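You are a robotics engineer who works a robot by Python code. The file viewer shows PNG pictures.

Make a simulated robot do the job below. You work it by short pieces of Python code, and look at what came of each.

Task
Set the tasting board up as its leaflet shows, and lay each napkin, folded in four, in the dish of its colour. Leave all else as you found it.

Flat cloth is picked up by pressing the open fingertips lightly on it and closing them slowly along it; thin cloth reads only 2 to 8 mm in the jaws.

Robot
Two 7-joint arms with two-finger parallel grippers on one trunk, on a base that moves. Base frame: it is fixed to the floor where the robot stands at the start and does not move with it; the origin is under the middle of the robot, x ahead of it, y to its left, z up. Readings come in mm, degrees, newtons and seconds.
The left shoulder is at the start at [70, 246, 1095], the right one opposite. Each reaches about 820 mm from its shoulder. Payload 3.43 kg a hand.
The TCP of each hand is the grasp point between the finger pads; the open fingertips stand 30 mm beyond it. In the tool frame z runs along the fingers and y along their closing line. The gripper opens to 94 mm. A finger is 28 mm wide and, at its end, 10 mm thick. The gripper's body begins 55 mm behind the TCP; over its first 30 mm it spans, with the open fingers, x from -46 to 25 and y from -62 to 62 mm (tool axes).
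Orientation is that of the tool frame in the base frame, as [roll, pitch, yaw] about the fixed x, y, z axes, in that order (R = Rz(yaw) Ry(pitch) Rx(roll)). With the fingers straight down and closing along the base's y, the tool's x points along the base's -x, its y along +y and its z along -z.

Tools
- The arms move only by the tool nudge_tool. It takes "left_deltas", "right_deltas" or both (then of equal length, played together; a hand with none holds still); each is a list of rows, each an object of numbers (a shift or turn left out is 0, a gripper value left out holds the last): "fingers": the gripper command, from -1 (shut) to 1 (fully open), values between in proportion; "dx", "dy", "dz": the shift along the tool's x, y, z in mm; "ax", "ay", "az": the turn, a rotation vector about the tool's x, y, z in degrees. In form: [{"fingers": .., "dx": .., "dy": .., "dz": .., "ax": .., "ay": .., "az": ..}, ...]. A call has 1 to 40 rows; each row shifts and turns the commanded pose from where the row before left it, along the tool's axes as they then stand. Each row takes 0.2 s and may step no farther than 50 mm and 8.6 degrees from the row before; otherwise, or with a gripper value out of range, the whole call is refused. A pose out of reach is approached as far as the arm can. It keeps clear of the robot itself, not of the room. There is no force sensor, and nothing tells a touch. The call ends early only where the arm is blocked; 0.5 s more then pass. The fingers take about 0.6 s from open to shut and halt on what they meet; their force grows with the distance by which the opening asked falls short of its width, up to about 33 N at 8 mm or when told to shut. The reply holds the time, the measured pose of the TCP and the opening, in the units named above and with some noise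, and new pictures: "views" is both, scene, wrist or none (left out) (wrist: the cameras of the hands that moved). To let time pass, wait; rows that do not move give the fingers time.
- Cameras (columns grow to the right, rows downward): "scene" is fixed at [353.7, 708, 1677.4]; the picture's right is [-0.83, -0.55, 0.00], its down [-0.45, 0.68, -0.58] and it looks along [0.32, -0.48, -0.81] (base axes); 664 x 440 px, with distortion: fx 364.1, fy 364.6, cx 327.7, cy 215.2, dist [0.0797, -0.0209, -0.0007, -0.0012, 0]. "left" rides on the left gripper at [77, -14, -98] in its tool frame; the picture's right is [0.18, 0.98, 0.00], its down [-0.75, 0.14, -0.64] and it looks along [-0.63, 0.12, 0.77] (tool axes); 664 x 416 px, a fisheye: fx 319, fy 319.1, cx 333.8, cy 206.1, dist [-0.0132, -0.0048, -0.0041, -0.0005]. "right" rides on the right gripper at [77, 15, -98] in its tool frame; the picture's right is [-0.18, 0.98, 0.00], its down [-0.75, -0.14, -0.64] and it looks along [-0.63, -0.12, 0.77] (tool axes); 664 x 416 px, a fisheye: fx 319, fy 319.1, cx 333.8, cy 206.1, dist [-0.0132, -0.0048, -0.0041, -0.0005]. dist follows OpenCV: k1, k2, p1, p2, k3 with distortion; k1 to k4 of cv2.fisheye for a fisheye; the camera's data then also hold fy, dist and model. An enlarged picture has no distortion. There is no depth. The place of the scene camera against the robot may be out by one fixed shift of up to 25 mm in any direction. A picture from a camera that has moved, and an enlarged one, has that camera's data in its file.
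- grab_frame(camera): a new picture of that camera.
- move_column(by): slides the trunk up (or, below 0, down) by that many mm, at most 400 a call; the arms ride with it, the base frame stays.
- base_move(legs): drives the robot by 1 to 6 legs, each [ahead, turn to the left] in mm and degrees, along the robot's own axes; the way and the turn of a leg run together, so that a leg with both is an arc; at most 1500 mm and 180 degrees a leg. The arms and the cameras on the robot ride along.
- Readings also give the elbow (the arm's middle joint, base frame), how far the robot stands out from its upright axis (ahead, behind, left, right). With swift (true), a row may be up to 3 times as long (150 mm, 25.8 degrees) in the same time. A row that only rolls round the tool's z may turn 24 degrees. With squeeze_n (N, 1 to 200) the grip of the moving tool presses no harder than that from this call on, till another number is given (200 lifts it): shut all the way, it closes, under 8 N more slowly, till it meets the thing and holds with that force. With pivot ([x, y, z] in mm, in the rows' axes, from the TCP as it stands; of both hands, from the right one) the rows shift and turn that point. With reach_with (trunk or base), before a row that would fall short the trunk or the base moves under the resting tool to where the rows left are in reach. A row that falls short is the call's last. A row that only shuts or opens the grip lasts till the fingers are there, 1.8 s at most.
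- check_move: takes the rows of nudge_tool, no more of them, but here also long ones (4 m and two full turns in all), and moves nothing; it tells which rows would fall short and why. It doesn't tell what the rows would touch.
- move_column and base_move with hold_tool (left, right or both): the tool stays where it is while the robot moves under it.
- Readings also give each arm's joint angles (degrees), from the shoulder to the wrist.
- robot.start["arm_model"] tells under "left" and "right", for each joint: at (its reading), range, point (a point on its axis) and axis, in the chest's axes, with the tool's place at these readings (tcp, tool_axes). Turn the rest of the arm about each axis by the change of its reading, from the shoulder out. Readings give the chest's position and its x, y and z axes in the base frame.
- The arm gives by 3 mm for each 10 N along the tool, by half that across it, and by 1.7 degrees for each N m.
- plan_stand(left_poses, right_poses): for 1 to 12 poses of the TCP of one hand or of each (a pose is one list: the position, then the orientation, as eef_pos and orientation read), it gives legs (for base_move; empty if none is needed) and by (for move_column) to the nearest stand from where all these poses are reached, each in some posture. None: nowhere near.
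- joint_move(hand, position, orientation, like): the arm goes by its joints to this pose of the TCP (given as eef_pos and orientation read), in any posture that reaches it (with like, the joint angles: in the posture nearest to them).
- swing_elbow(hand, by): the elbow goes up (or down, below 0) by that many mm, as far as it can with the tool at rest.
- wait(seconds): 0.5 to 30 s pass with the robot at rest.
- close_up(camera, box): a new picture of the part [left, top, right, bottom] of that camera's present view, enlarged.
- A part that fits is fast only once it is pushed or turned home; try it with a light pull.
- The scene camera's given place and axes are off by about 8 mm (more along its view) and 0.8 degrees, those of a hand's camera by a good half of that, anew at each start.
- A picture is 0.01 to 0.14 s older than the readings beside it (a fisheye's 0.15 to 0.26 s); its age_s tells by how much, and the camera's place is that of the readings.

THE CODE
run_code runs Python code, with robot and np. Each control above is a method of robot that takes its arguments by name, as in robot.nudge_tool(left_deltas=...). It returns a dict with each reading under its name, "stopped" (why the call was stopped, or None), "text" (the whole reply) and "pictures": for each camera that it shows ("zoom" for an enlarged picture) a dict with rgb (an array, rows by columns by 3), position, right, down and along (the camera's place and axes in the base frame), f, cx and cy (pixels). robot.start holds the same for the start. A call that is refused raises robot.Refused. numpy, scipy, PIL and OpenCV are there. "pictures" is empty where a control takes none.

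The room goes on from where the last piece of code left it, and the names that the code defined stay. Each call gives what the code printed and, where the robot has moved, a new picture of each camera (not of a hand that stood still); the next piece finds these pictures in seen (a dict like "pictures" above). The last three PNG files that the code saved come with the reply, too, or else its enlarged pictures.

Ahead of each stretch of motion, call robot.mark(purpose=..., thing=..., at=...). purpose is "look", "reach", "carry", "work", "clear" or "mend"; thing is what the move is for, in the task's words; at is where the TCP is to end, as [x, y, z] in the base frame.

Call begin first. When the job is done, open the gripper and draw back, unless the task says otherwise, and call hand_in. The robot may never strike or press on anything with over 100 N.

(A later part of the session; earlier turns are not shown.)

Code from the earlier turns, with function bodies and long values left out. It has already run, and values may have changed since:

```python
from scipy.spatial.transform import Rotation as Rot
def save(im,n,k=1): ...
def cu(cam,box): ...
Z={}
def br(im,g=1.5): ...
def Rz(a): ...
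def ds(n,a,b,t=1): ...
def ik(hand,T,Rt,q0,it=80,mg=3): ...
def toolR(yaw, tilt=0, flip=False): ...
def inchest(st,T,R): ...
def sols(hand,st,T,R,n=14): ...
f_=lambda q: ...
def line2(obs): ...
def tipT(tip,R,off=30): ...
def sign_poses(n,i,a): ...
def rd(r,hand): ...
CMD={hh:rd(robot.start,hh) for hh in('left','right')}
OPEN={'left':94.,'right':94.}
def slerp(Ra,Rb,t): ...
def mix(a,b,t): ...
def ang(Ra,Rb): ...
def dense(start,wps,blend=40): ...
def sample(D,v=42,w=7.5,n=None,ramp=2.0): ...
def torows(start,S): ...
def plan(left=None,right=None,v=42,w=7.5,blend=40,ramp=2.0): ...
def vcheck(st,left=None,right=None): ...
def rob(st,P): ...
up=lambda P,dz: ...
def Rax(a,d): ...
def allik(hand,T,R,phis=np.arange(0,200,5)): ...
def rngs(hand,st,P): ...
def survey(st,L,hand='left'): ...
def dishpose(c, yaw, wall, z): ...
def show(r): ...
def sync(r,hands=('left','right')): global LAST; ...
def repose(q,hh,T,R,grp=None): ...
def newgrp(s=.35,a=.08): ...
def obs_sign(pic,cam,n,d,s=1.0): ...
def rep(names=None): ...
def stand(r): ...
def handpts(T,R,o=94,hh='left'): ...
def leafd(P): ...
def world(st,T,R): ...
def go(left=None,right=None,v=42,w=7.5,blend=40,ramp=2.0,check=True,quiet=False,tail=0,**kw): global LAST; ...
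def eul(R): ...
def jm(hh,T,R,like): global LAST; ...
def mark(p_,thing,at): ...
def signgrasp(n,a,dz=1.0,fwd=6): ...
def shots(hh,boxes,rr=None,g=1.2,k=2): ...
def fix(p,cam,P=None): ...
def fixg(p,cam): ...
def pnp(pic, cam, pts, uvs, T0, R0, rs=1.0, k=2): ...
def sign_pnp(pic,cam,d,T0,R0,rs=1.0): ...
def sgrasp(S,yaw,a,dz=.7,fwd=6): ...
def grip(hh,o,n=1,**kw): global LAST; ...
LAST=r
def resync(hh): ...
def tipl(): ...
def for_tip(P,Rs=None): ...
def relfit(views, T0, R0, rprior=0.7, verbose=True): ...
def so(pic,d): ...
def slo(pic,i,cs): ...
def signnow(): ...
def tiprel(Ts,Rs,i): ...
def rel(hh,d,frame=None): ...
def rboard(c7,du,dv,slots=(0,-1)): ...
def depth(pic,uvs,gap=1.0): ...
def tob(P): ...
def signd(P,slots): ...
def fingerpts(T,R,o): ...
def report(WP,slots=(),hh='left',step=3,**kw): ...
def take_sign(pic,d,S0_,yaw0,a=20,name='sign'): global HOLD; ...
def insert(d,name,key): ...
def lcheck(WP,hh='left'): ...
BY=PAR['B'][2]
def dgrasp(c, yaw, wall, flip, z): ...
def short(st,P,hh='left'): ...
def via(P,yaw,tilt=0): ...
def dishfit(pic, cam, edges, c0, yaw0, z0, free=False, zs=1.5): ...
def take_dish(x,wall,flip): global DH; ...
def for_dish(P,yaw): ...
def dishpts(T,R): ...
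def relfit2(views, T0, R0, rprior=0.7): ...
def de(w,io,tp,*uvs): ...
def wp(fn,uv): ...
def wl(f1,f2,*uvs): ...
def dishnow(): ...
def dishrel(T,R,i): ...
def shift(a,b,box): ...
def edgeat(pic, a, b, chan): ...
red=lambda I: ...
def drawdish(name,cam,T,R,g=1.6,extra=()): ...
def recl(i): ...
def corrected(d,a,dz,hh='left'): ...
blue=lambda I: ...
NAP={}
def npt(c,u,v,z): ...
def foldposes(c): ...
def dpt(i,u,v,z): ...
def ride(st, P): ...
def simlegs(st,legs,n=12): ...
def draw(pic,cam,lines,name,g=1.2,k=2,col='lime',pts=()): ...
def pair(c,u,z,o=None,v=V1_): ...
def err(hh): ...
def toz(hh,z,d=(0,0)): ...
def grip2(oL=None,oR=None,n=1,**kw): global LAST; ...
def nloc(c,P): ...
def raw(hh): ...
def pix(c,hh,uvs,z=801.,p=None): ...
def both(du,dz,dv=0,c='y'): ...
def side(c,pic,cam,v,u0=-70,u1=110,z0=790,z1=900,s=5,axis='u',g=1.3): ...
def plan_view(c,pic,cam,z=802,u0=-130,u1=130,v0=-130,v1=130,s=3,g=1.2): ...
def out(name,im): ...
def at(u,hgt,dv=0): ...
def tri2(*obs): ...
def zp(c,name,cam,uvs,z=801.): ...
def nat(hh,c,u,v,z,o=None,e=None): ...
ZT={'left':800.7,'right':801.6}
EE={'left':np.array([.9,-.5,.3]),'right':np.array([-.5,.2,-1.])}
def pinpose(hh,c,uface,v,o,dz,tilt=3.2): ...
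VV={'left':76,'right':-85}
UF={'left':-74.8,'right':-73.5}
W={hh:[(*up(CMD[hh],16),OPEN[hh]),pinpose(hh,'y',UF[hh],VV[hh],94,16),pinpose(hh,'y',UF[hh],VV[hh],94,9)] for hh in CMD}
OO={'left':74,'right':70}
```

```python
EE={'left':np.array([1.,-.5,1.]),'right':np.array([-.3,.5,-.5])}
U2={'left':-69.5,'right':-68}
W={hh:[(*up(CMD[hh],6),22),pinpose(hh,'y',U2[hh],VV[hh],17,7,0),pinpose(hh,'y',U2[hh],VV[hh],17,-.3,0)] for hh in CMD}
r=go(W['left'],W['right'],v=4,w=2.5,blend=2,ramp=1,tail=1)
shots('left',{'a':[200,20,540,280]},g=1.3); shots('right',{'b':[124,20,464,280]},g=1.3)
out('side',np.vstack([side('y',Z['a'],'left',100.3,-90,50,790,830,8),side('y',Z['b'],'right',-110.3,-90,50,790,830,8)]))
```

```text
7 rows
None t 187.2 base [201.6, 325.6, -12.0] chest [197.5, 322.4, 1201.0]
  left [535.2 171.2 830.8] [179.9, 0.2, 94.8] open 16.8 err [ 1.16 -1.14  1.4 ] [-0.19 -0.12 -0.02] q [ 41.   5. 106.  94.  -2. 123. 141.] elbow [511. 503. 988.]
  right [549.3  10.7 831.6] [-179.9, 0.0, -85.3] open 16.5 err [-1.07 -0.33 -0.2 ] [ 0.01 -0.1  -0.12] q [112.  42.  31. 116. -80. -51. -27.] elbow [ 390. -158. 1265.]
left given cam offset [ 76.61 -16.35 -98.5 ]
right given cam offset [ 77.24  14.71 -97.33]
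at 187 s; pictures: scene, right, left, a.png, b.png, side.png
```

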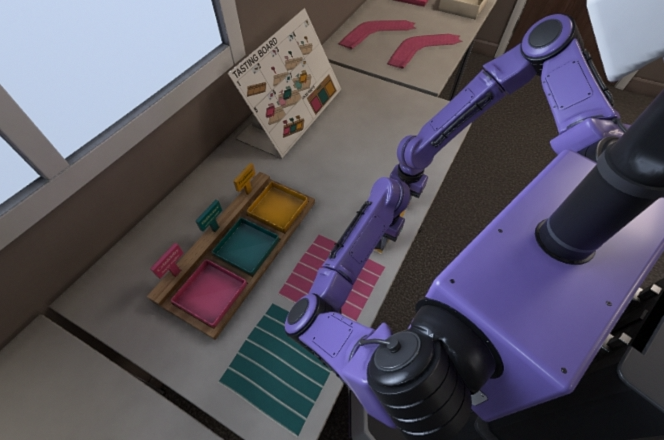

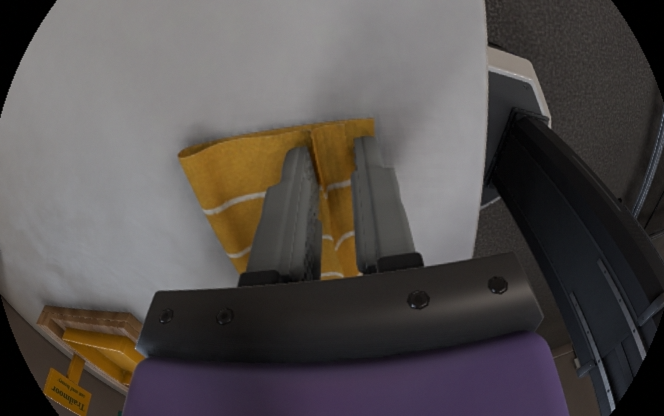

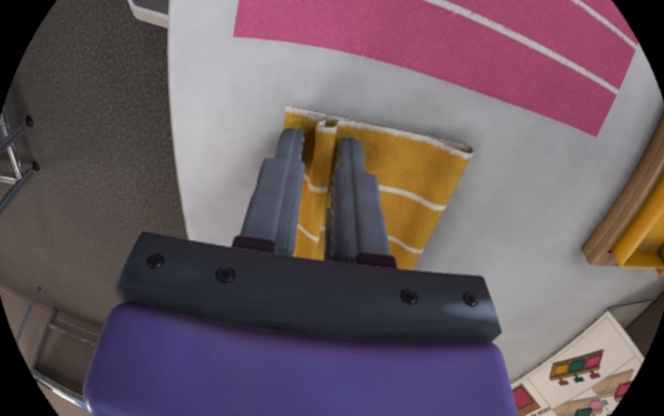

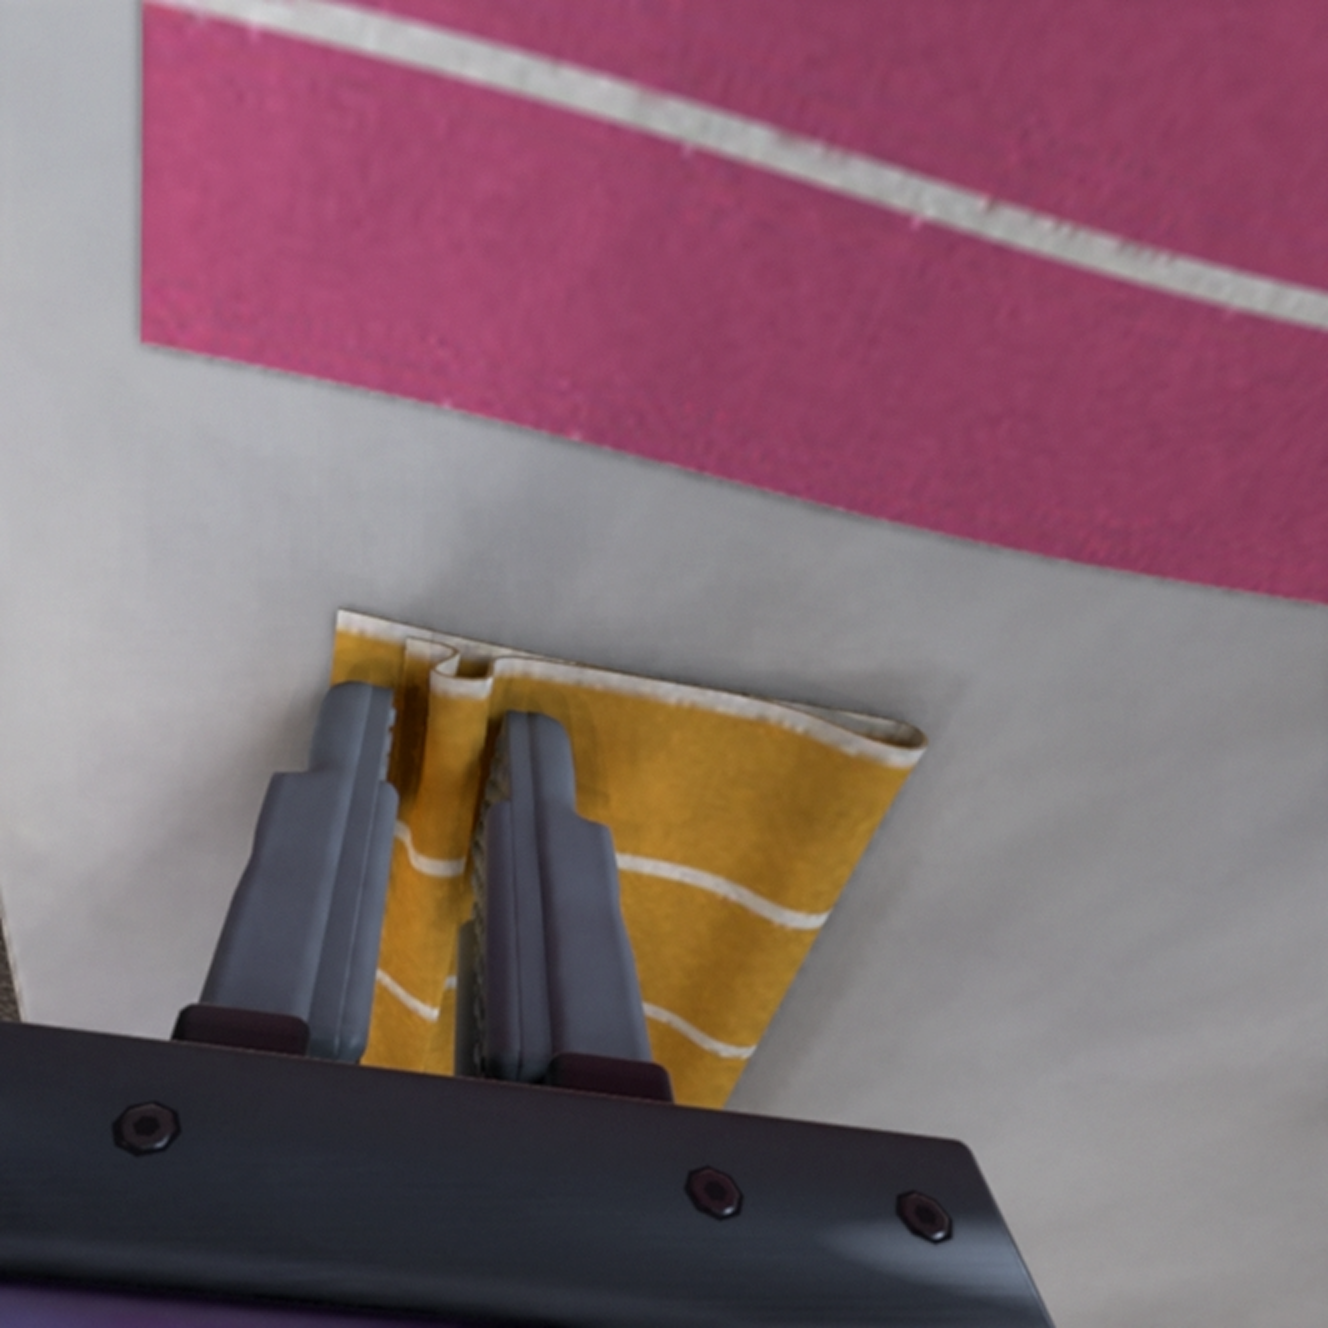

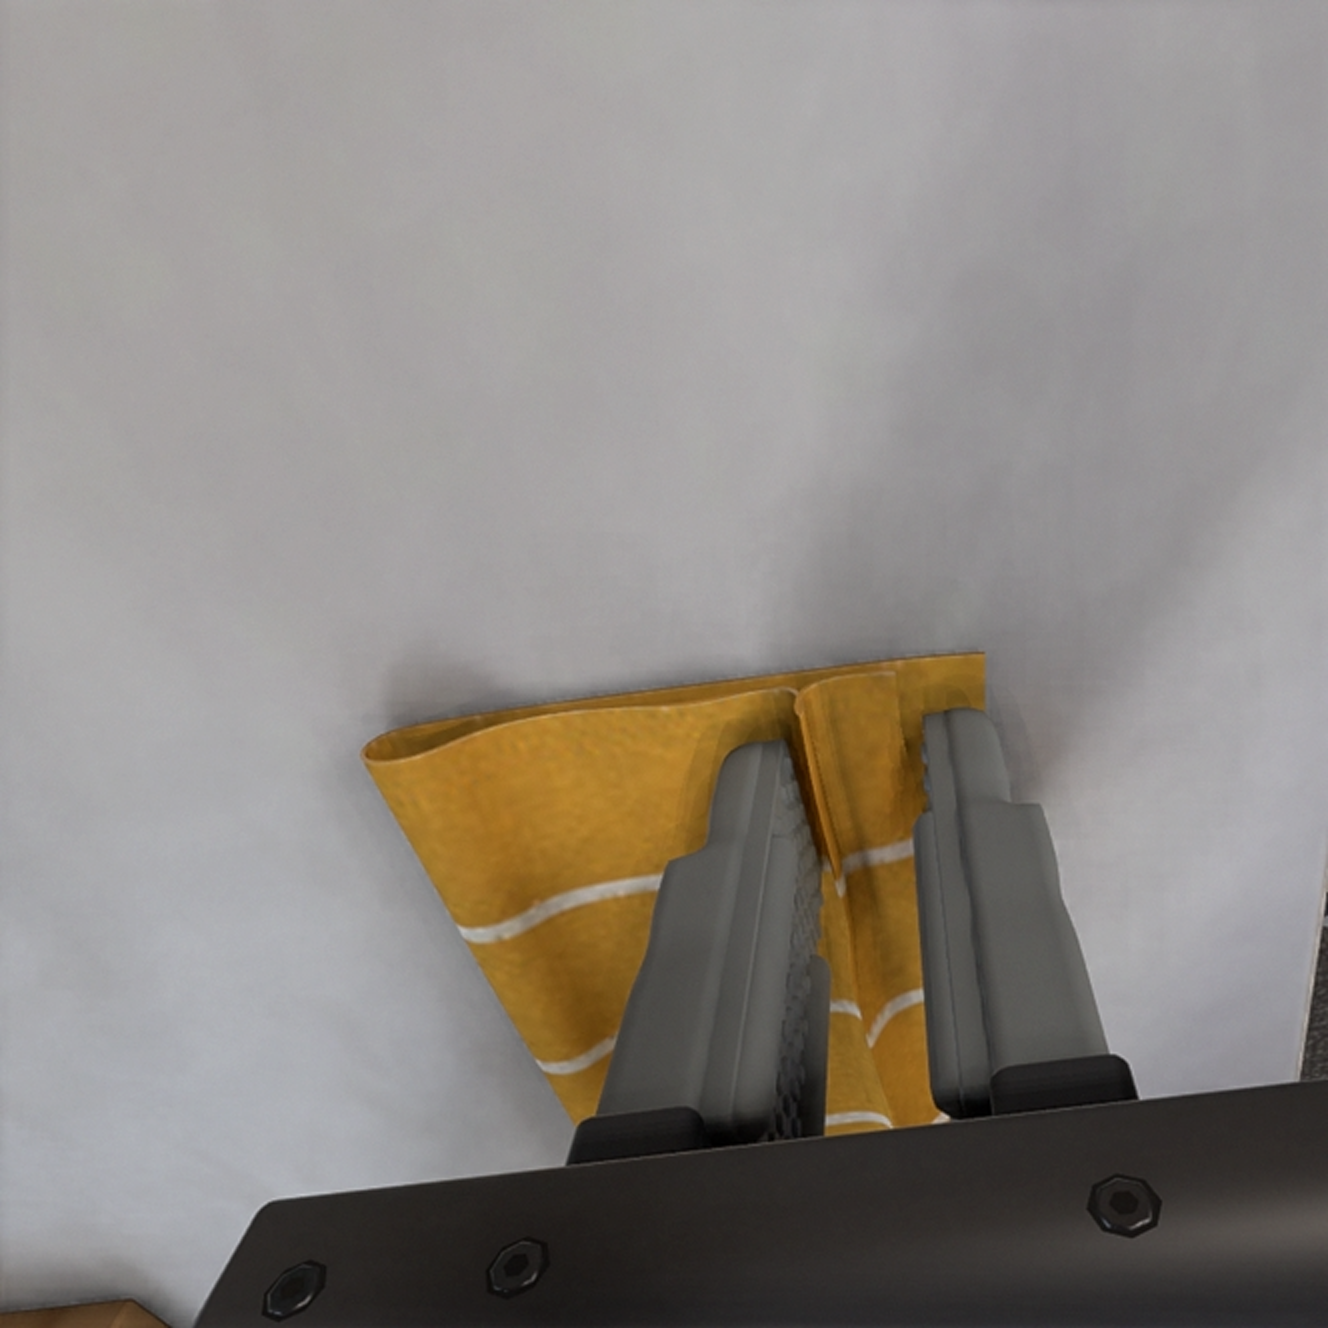

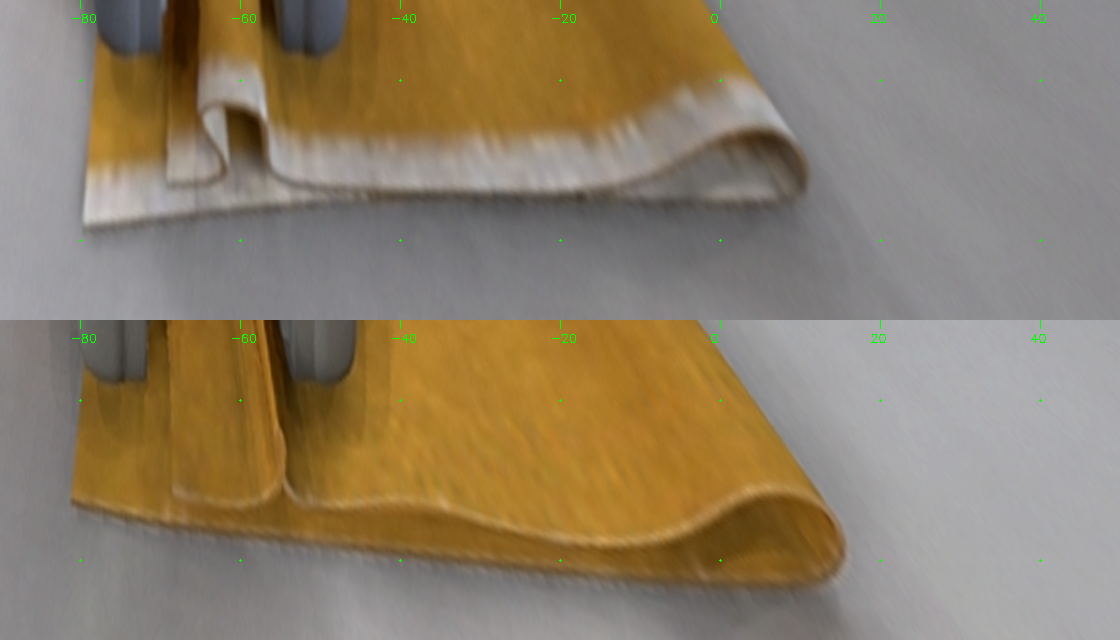

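```python
r=grip2(36,40,n=5)
shots('left',{'a':[200,20,540,280]},g=1.3); shots('right',{'b':[124,20,464,280]},g=1.3)
out('side',np.vstack([side('y',Z['a'],'left',100.3,-100,40,790,830,8),side('y',Z['b'],'right',-110.3,-100,40,790,830,8)]))
```

```text
None t 188.6 base [201.6, 325.6, -12.0] chest [197.7, 322.3, 1200.9]
  left [535.7 170.8 830.8] [-180.0, 0.0, 94.8] open 36.0 err [ 1.66 -1.54  1.4 ] [-0.    0.   -0.02] q [ 41.   5. 106.  94.  -2. 124. 141.] elbow [511. 505. 988.]
  right [549.8  10.7 831.8] [-179.9, -0.1, -85.3] open 40.3 err [-0.57 -0.33 -0.  ] [-0.09 -0.11 -0.12] q [112.  42.  31. 116. -80. -51. -27.] elbow [ 390. -158. 1265.]
left given cam offset [ 76.39 -15.76 -99.2 ]
right given cam offset [ 77.41  14.71 -97.19]
at 189 s; pictures: scene, right, left, a.png, b.png, side.png
```

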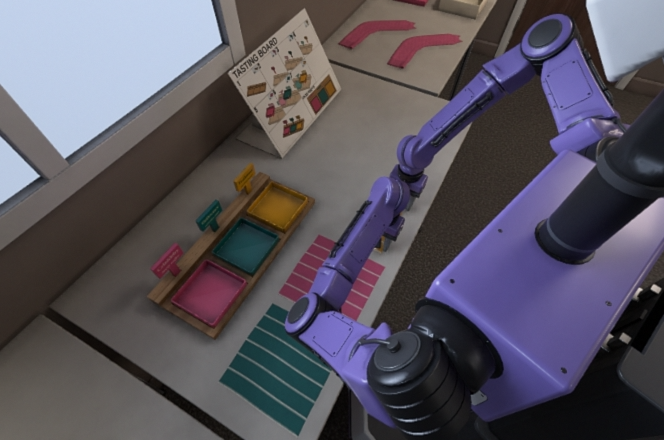

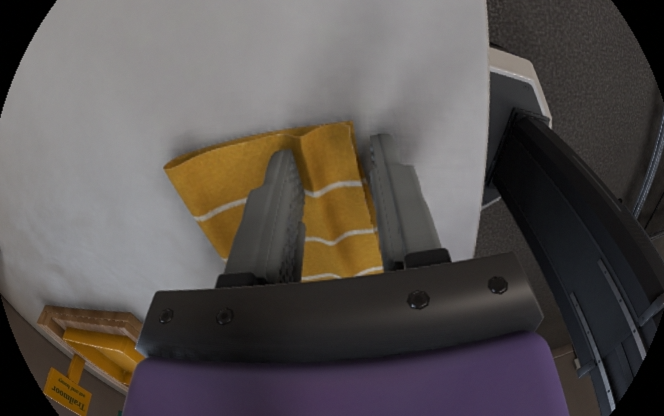

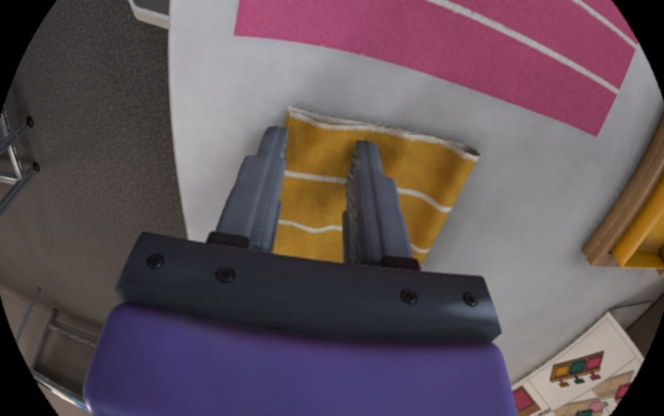

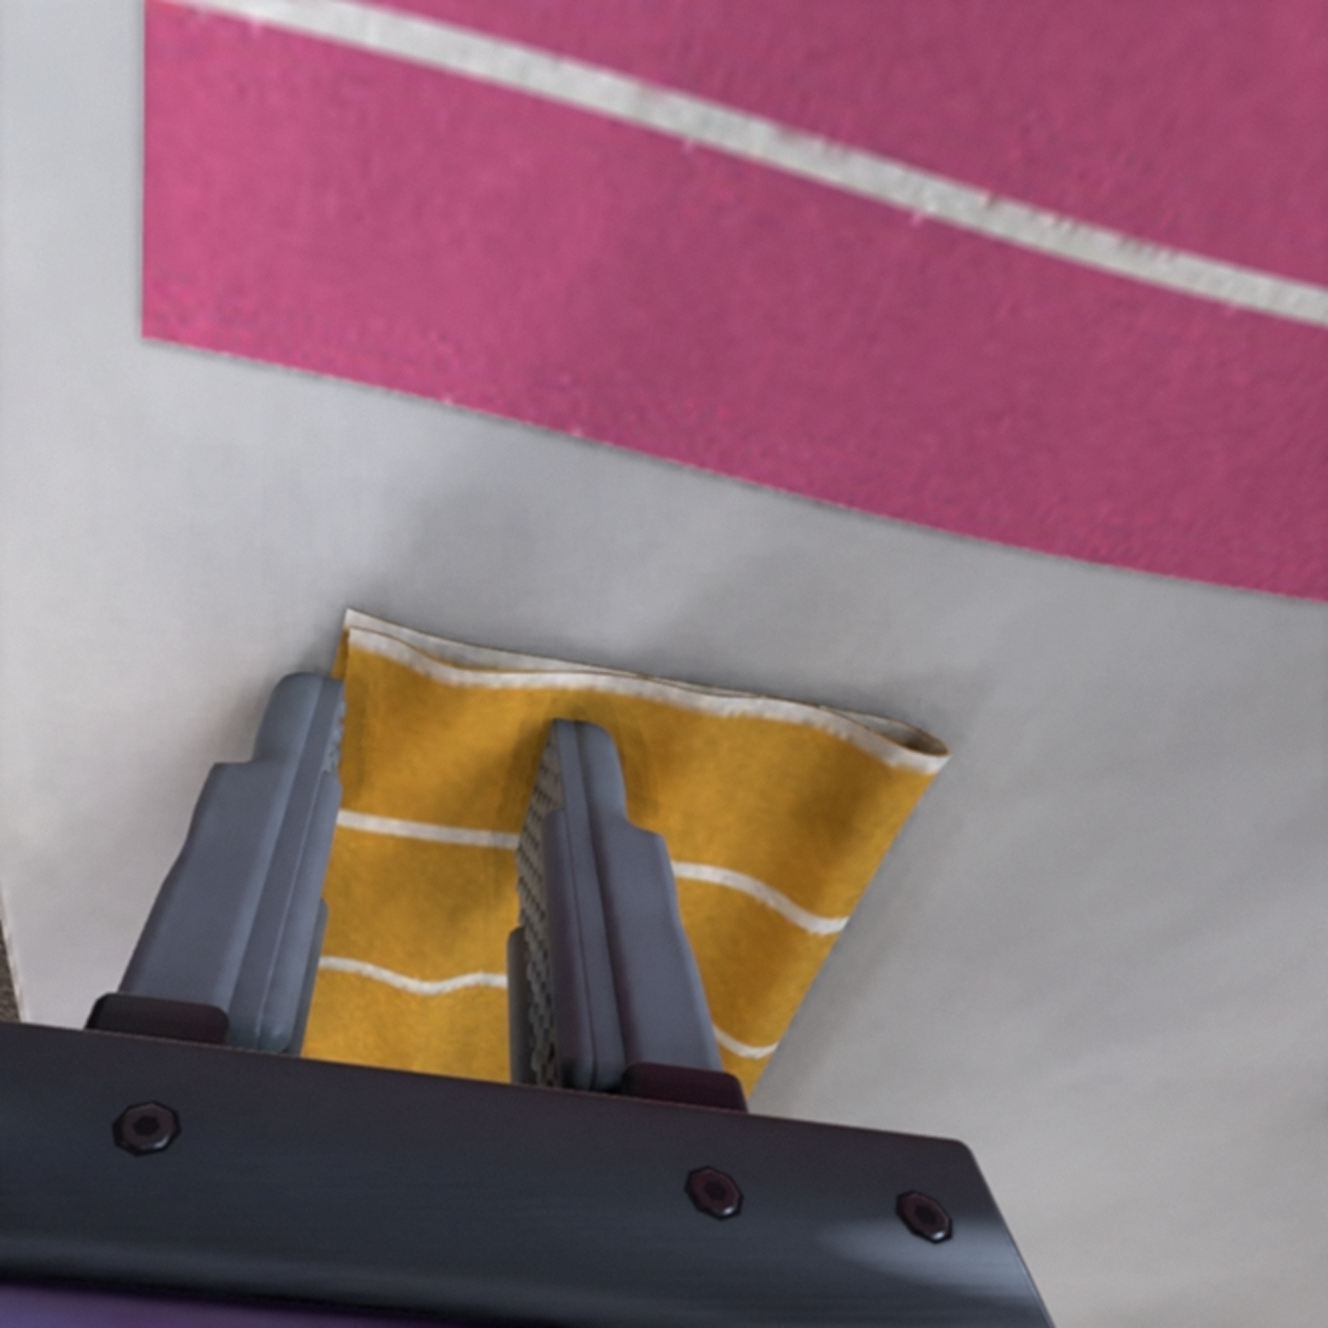

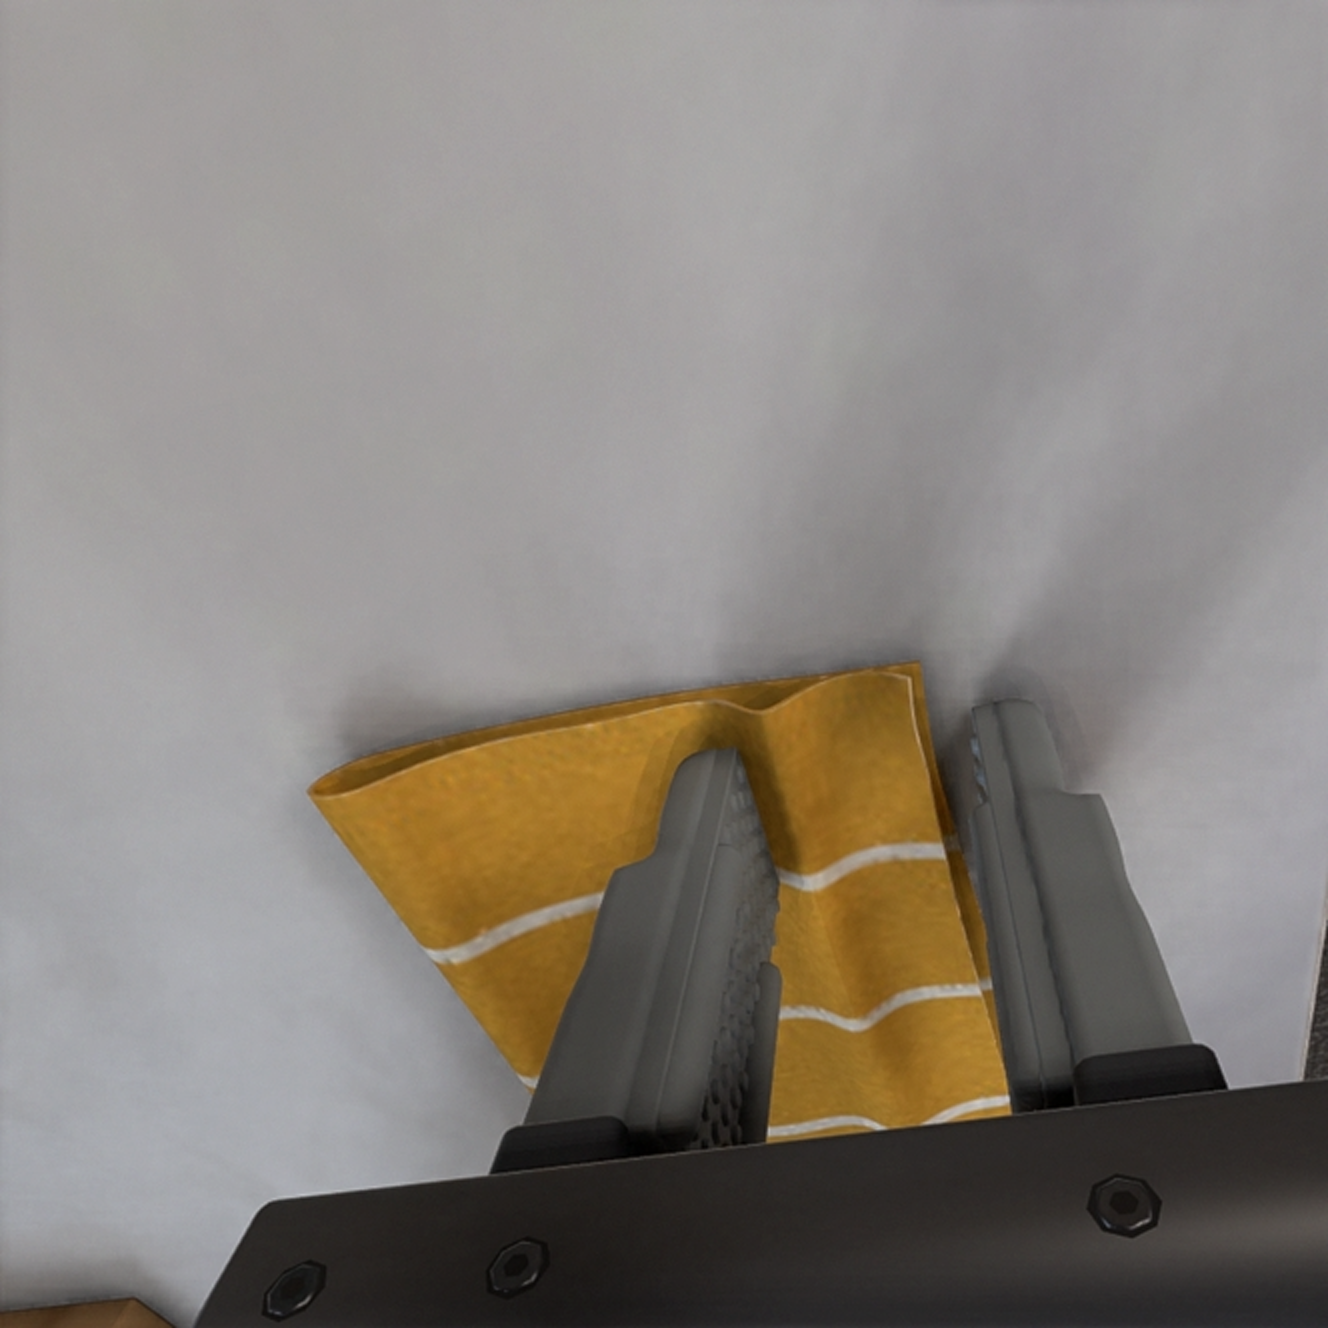

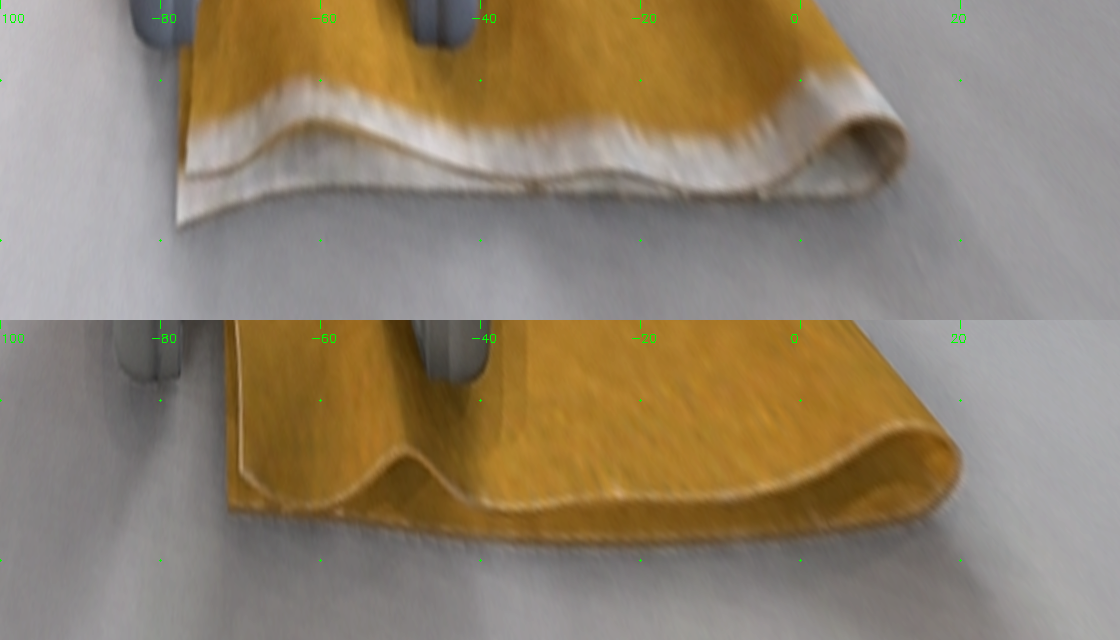

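```python
print(zp('y','a','left',[(347,608),(600,667),(850,712)],801.5),zp('y','b','right',[(920,661),(620,700),(400,745)],801.5))
def tiltR(yaw,tilt,fr=None):
    fr=BY if fr is None else fr
    return Rz(fr)@Rot.from_euler('y',-tilt,degrees=True).as_matrix()@toolR(yaw)
def dtip(i,u,hgt,yaw,tilt,v=0,o=None):
    R=tiltR(yaw,tilt); return (dpt(i,u,v,814+hgt)-R[:,2]*30,R,o)
def gaps(PL):
    m=1e9
    for a,b in zip(PL['left'],PL['right']):
        A_=np.vstack([handpts(*a,'left'),fingerpts(*a)]); B_=np.vstack([handpts(*b,'right'),fingerpts(*b)]); m=min(m,np.linalg.norm(A_[:,None]-B_[None],axis=2).min())
    return round(m)
yw=NAP['y'][1]
for yy in(0,180):
    S2=(npt('y',-30,-4.5,848),toolR(yw+yy),44)
    WR=[(*up(CMD['right'],40),44),(npt('y',-34,-20,875),toolR(yw+90+(yy-90)*.9)),S2]
    WL=[up(CMD['left'],45),(npt('p',0,86,900),toolR(NAP['p'][1]-90),44)]
    PL=plan(WL,WR,blend=25,ramp=2); print(yy,len(PL['left']),gaps(PL),robot.check_move(**{hh+'_deltas':torows(CMD[hh],S) for hh,S in PL.items()})['text'])
    print('  ',lcheck(WR+[up(S2,-17),up(S2,110),dtip(-1,50,115,90,25),dtip(-1,50,85,90,25),dtip(-1,-30,10,90,30)],'right'))
```

```text
[[-78.  100.1 801.5]
 [-39.   98.3 801.5]
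 [  2.   98.4 801.5]] [[ -71.6 -108.   801.5]
 [ -26.  -110.3  801.5]
 [  10.7 -109.4  801.5]]
0 15 62 every row is in reach
   right hand would fall short: row 3, 4, 5, 6, 7, 8 (row 3: the arm would meet the other arm; short by 9.0 mm and 3.0 degrees; another posture of the arm reaches the last pose; with reach_with the robot looks for a place from which the rows are in reach)
180 15 61 every row is in reach
   right hand would fall short: row 3, 4, 5, 6, 7, 8 (row 3: the arm would meet the other arm; short by 7.0 mm and 2.0 degrees; another posture of the arm reaches the last pose; with reach_with the robot looks for a place from which the rows are in reach)
at 189 s; pictures: scene
```

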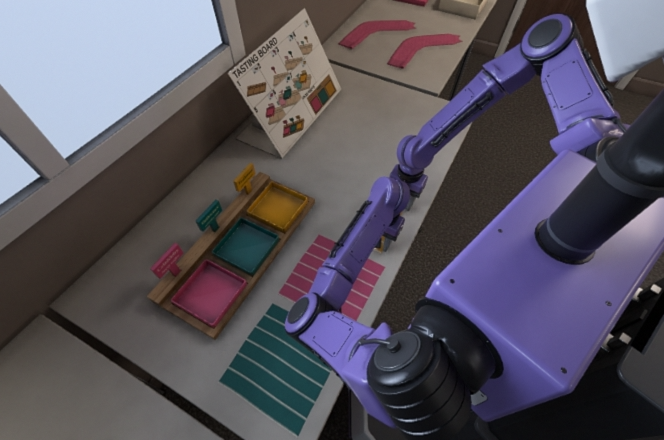

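```python
def check2(WL,WR):
    n=max(len(WL),len(WR)); kw={}
    for hh,W in(('left',WL),('right',WR)):
        S=[(np.array(w[0],float),w[1],94.) for w in W]; S+=[S[-1]]*(n-len(S)); kw[hh+'_deltas']=torows(CMD[hh],S)
    return robot.check_move(**kw)['text']
for yy in(0,180):
    S2=(npt('y',-30,-5.3,848),toolR(yw+yy),44)
    WR=[(*up(CMD['right'],40),44),(npt('y',-34,-20,875),toolR(yw+90+(yy-90)*.9)),S2]
    print(yy,check2(WL,WR+[up(S2,-17),up(S2,110),dtip(-1,50,115,90,25),dtip(-1,50,85,90,25),dtip(-1,-30,10,90,30)]))
st=stand(LAST)
for P in [(S2[0],toolR(yw)),(S2[0],toolR(yw+180)),dtip(-1,50,115,90,25),dtip(-1,50,85,90,25),dtip(-1,-30,10,90,30)]: print(np.round(P[0]),short(st,P[:2],'right'))
```

```text
0 every row is in reach
180 every row is in reach
[573.  93. 848.] + 70-160 j7 -168..-142|- 50-160 j7   81..  50| j4 113
[573.  93. 848.] + 50-160 j7   -7..  37|- 50-160 j7  -98..-129| j4 113
[875. 244. 956.] + 50-160 j7   90.. 100|- 50-160 j7  -39.. -53| j4 38
[875. 244. 926.] + 50-160 j7   92.. 100|- 50-160 j7  -42.. -54| j4 34
[793. 236. 850.] + 50-160 j7  107.. 156|- 50-160 j7  -26.. -11| j4 71
at 189 s; pictures: scene
```

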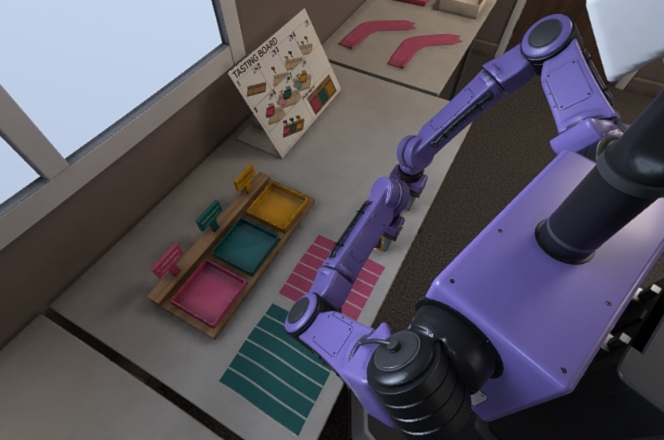

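```python
S2=(npt('y',-30,-5.3,850),toolR(yw),44)
WR=[(*up(CMD['right'],40),44),(npt('y',-34,-20,875),toolR(yw+9)),S2]
mark('reach','yellow napkin',npt('y',-30,-5.3,832))
r=go(WL,WR,blend=25,ramp=2,tail=2)
shots('right',{'b':[100,0,564,290]},g=1.3)
Z['sc']=cu('scene',[330,170,430,270]); out('pv',np.hstack([plan_view('y',Z['b'],'right',802,-110,50),plan_view('y',Z['sc'],'scene',802,-110,50)]))
```

```text
17 rows
None t 192.1 base [201.6, 325.6, -12.0] chest [198.2, 323.4, 1202.4]
  left [573.6 417.6 901.8] [179.9, 0.2, 94.7] open 44.1 err [ 1.63 -1.97  1.8 ] [-0.19 -0.12 -0.23] q [ 33.  54. 126. 133.  15. 124. 130.] elbow [ 479.  736. 1052.]
  right [571.4  92.5 849.1] [-179.8, 0.2, -175.2] open 44.3 err [-1.37 -0.93 -0.9 ] [-0.18 -0.22 -0.02] q [118.  18.  28. 114. -67. -40.  67.] elbow [ 453.  -60. 1313.]
right given cam offset [ 77.18  15.91 -96.73]
at 192 s; pictures: scene, right, left, b.png, pv.png
```

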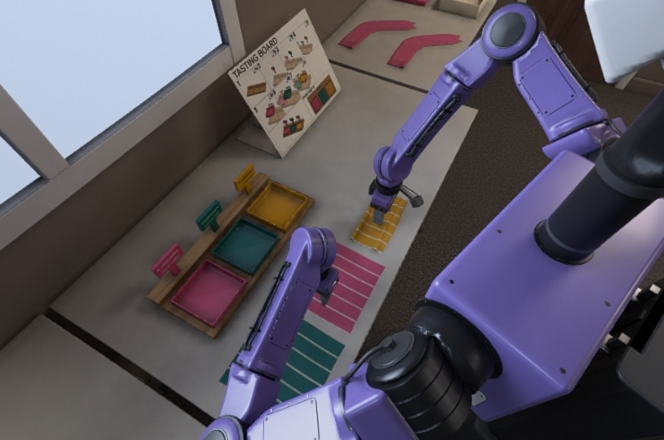

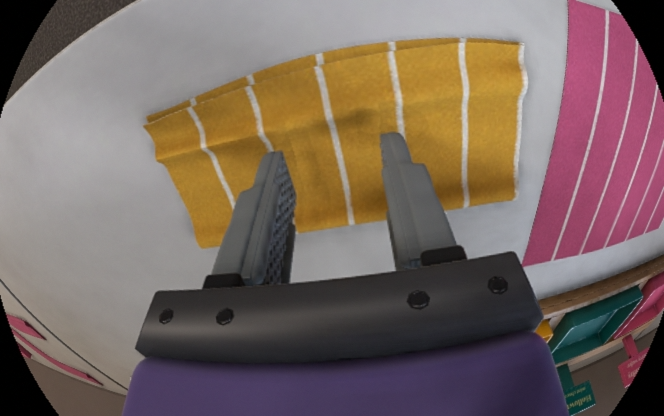

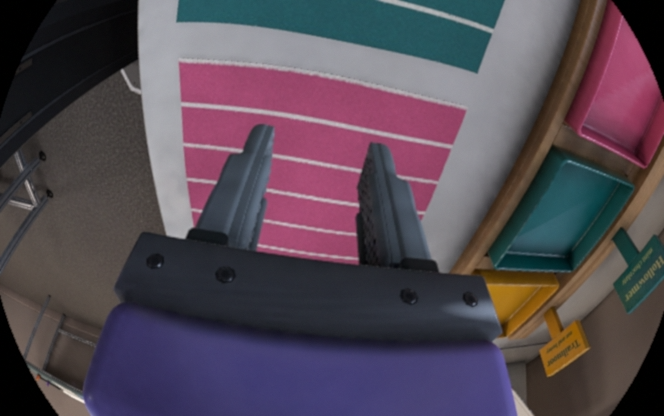

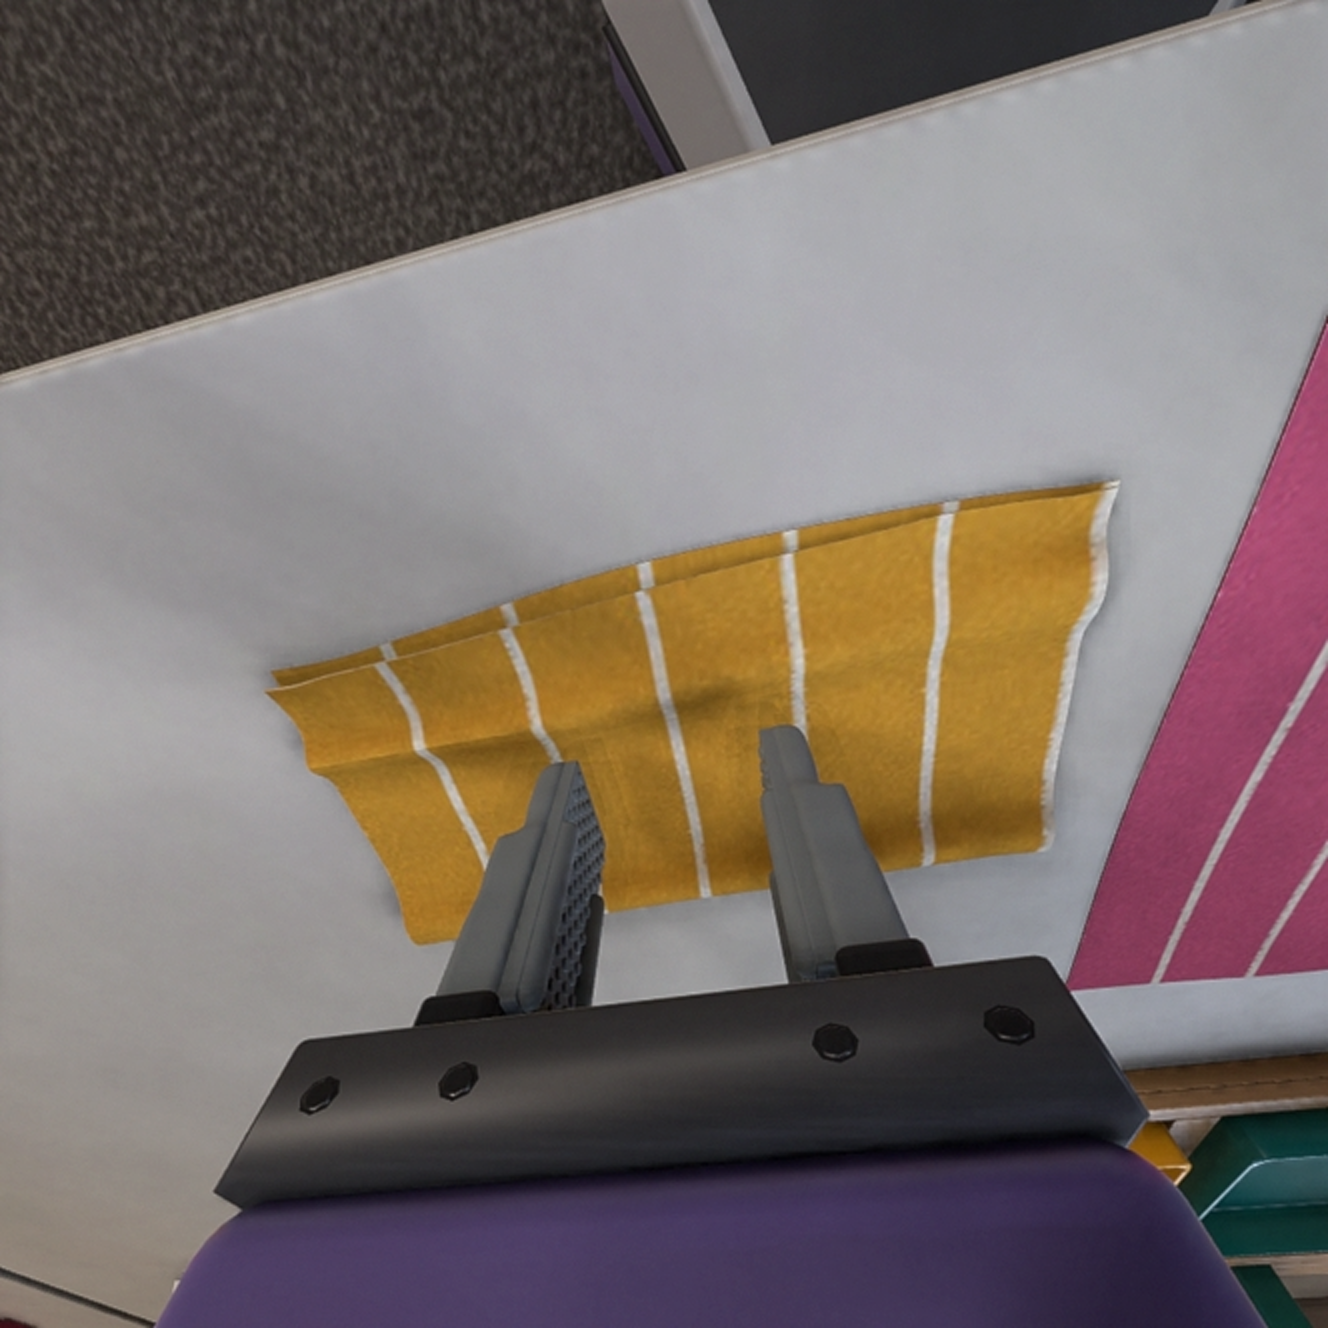

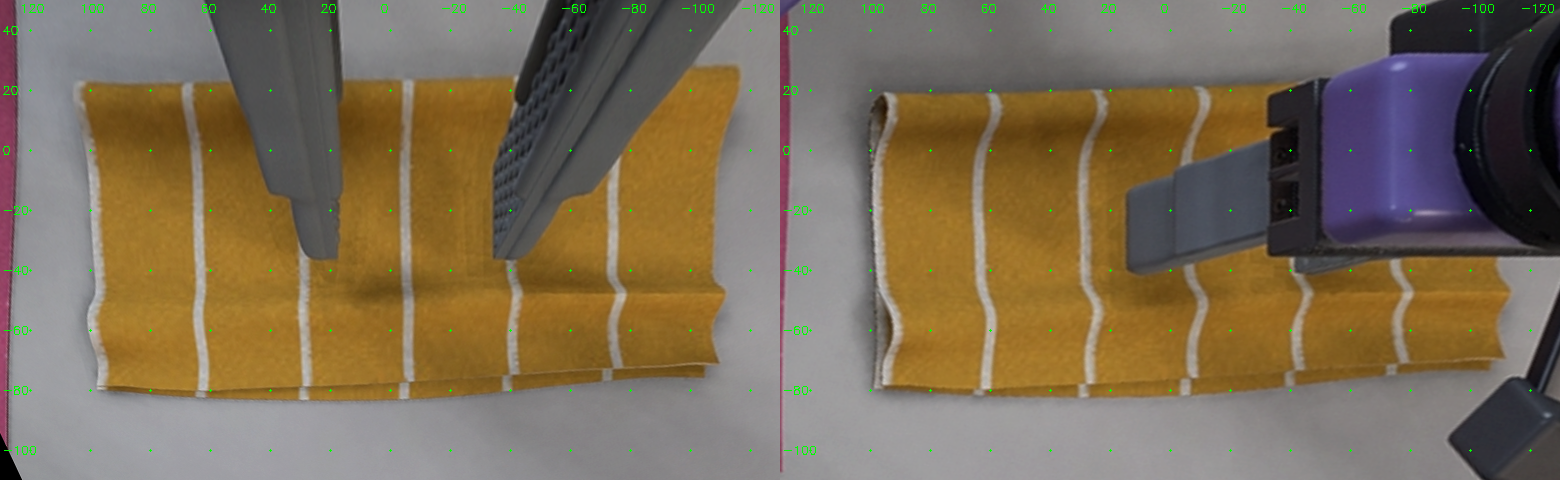

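```python
e=err('right')
r=go(right=[(npt('y',-29,-4.3,829.8)-e,toolR(yw+.7))],v=6,tail=1)
mark('work','yellow napkin',CMD['right'][0])
r=grip2(None,0,n=8)
shots('right',{'b':[190,0,490,260]},g=1.3)
Z['sc']=cu('scene',[340,180,420,260]); save(br(Z['sc']['rgb'],1.4),'sc.png',2)
shots('left',{'a':[230,200,410,330]},g=1.3)
```

```text
6 rows
None t 193.5 base [201.6, 325.6, -12.0] chest [198.0, 322.9, 1200.2]
  left [573.7 417.5 901.7] [179.9, 0.1, 94.8] open 44.1 err [ 1.73 -2.07  1.7 ] [-0.09 -0.11 -0.13] q [ 33.  54. 126. 133.  15. 124. 129.] elbow [ 480.  740. 1050.]
  right [574.6  96.2 831.5] [-180.0, 0.2, -174.6] open 44.3 err [-0.45  0.76  0.8 ] [ 0.02 -0.2  -0.12] q [115.  17.  28. 112. -69. -39.  67.] elbow [ 460.  -62. 1298.]
None t 200.2 base [201.6, 325.6, -12.0] chest [197.9, 322.8, 1200.2]
  left [573.6 417.5 901.6] [179.9, 0.1, 94.8] open 44.1 err [ 1.63 -2.07  1.6 ] [-0.09 -0.11 -0.13] q [ 33.  54. 126. 133.  15. 124. 129.] elbow [ 480.  740. 1050.]
  right [574.2  96.5 831.6] [-180.0, 0.3, -174.6] open 7.9 err [-0.85  1.06  0.9 ] [ 0.03 -0.3  -0.12] q [116.  17.  28. 112. -69. -39.  68.] elbow [ 460.  -62. 1298.]
right given cam offset [ 76.61  14.02 -97.2 ]
left given cam offset [ 76.05 -14.8  -97.76]
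at 200 s; pictures: scene, right, b.png, sc.png, a.png
```

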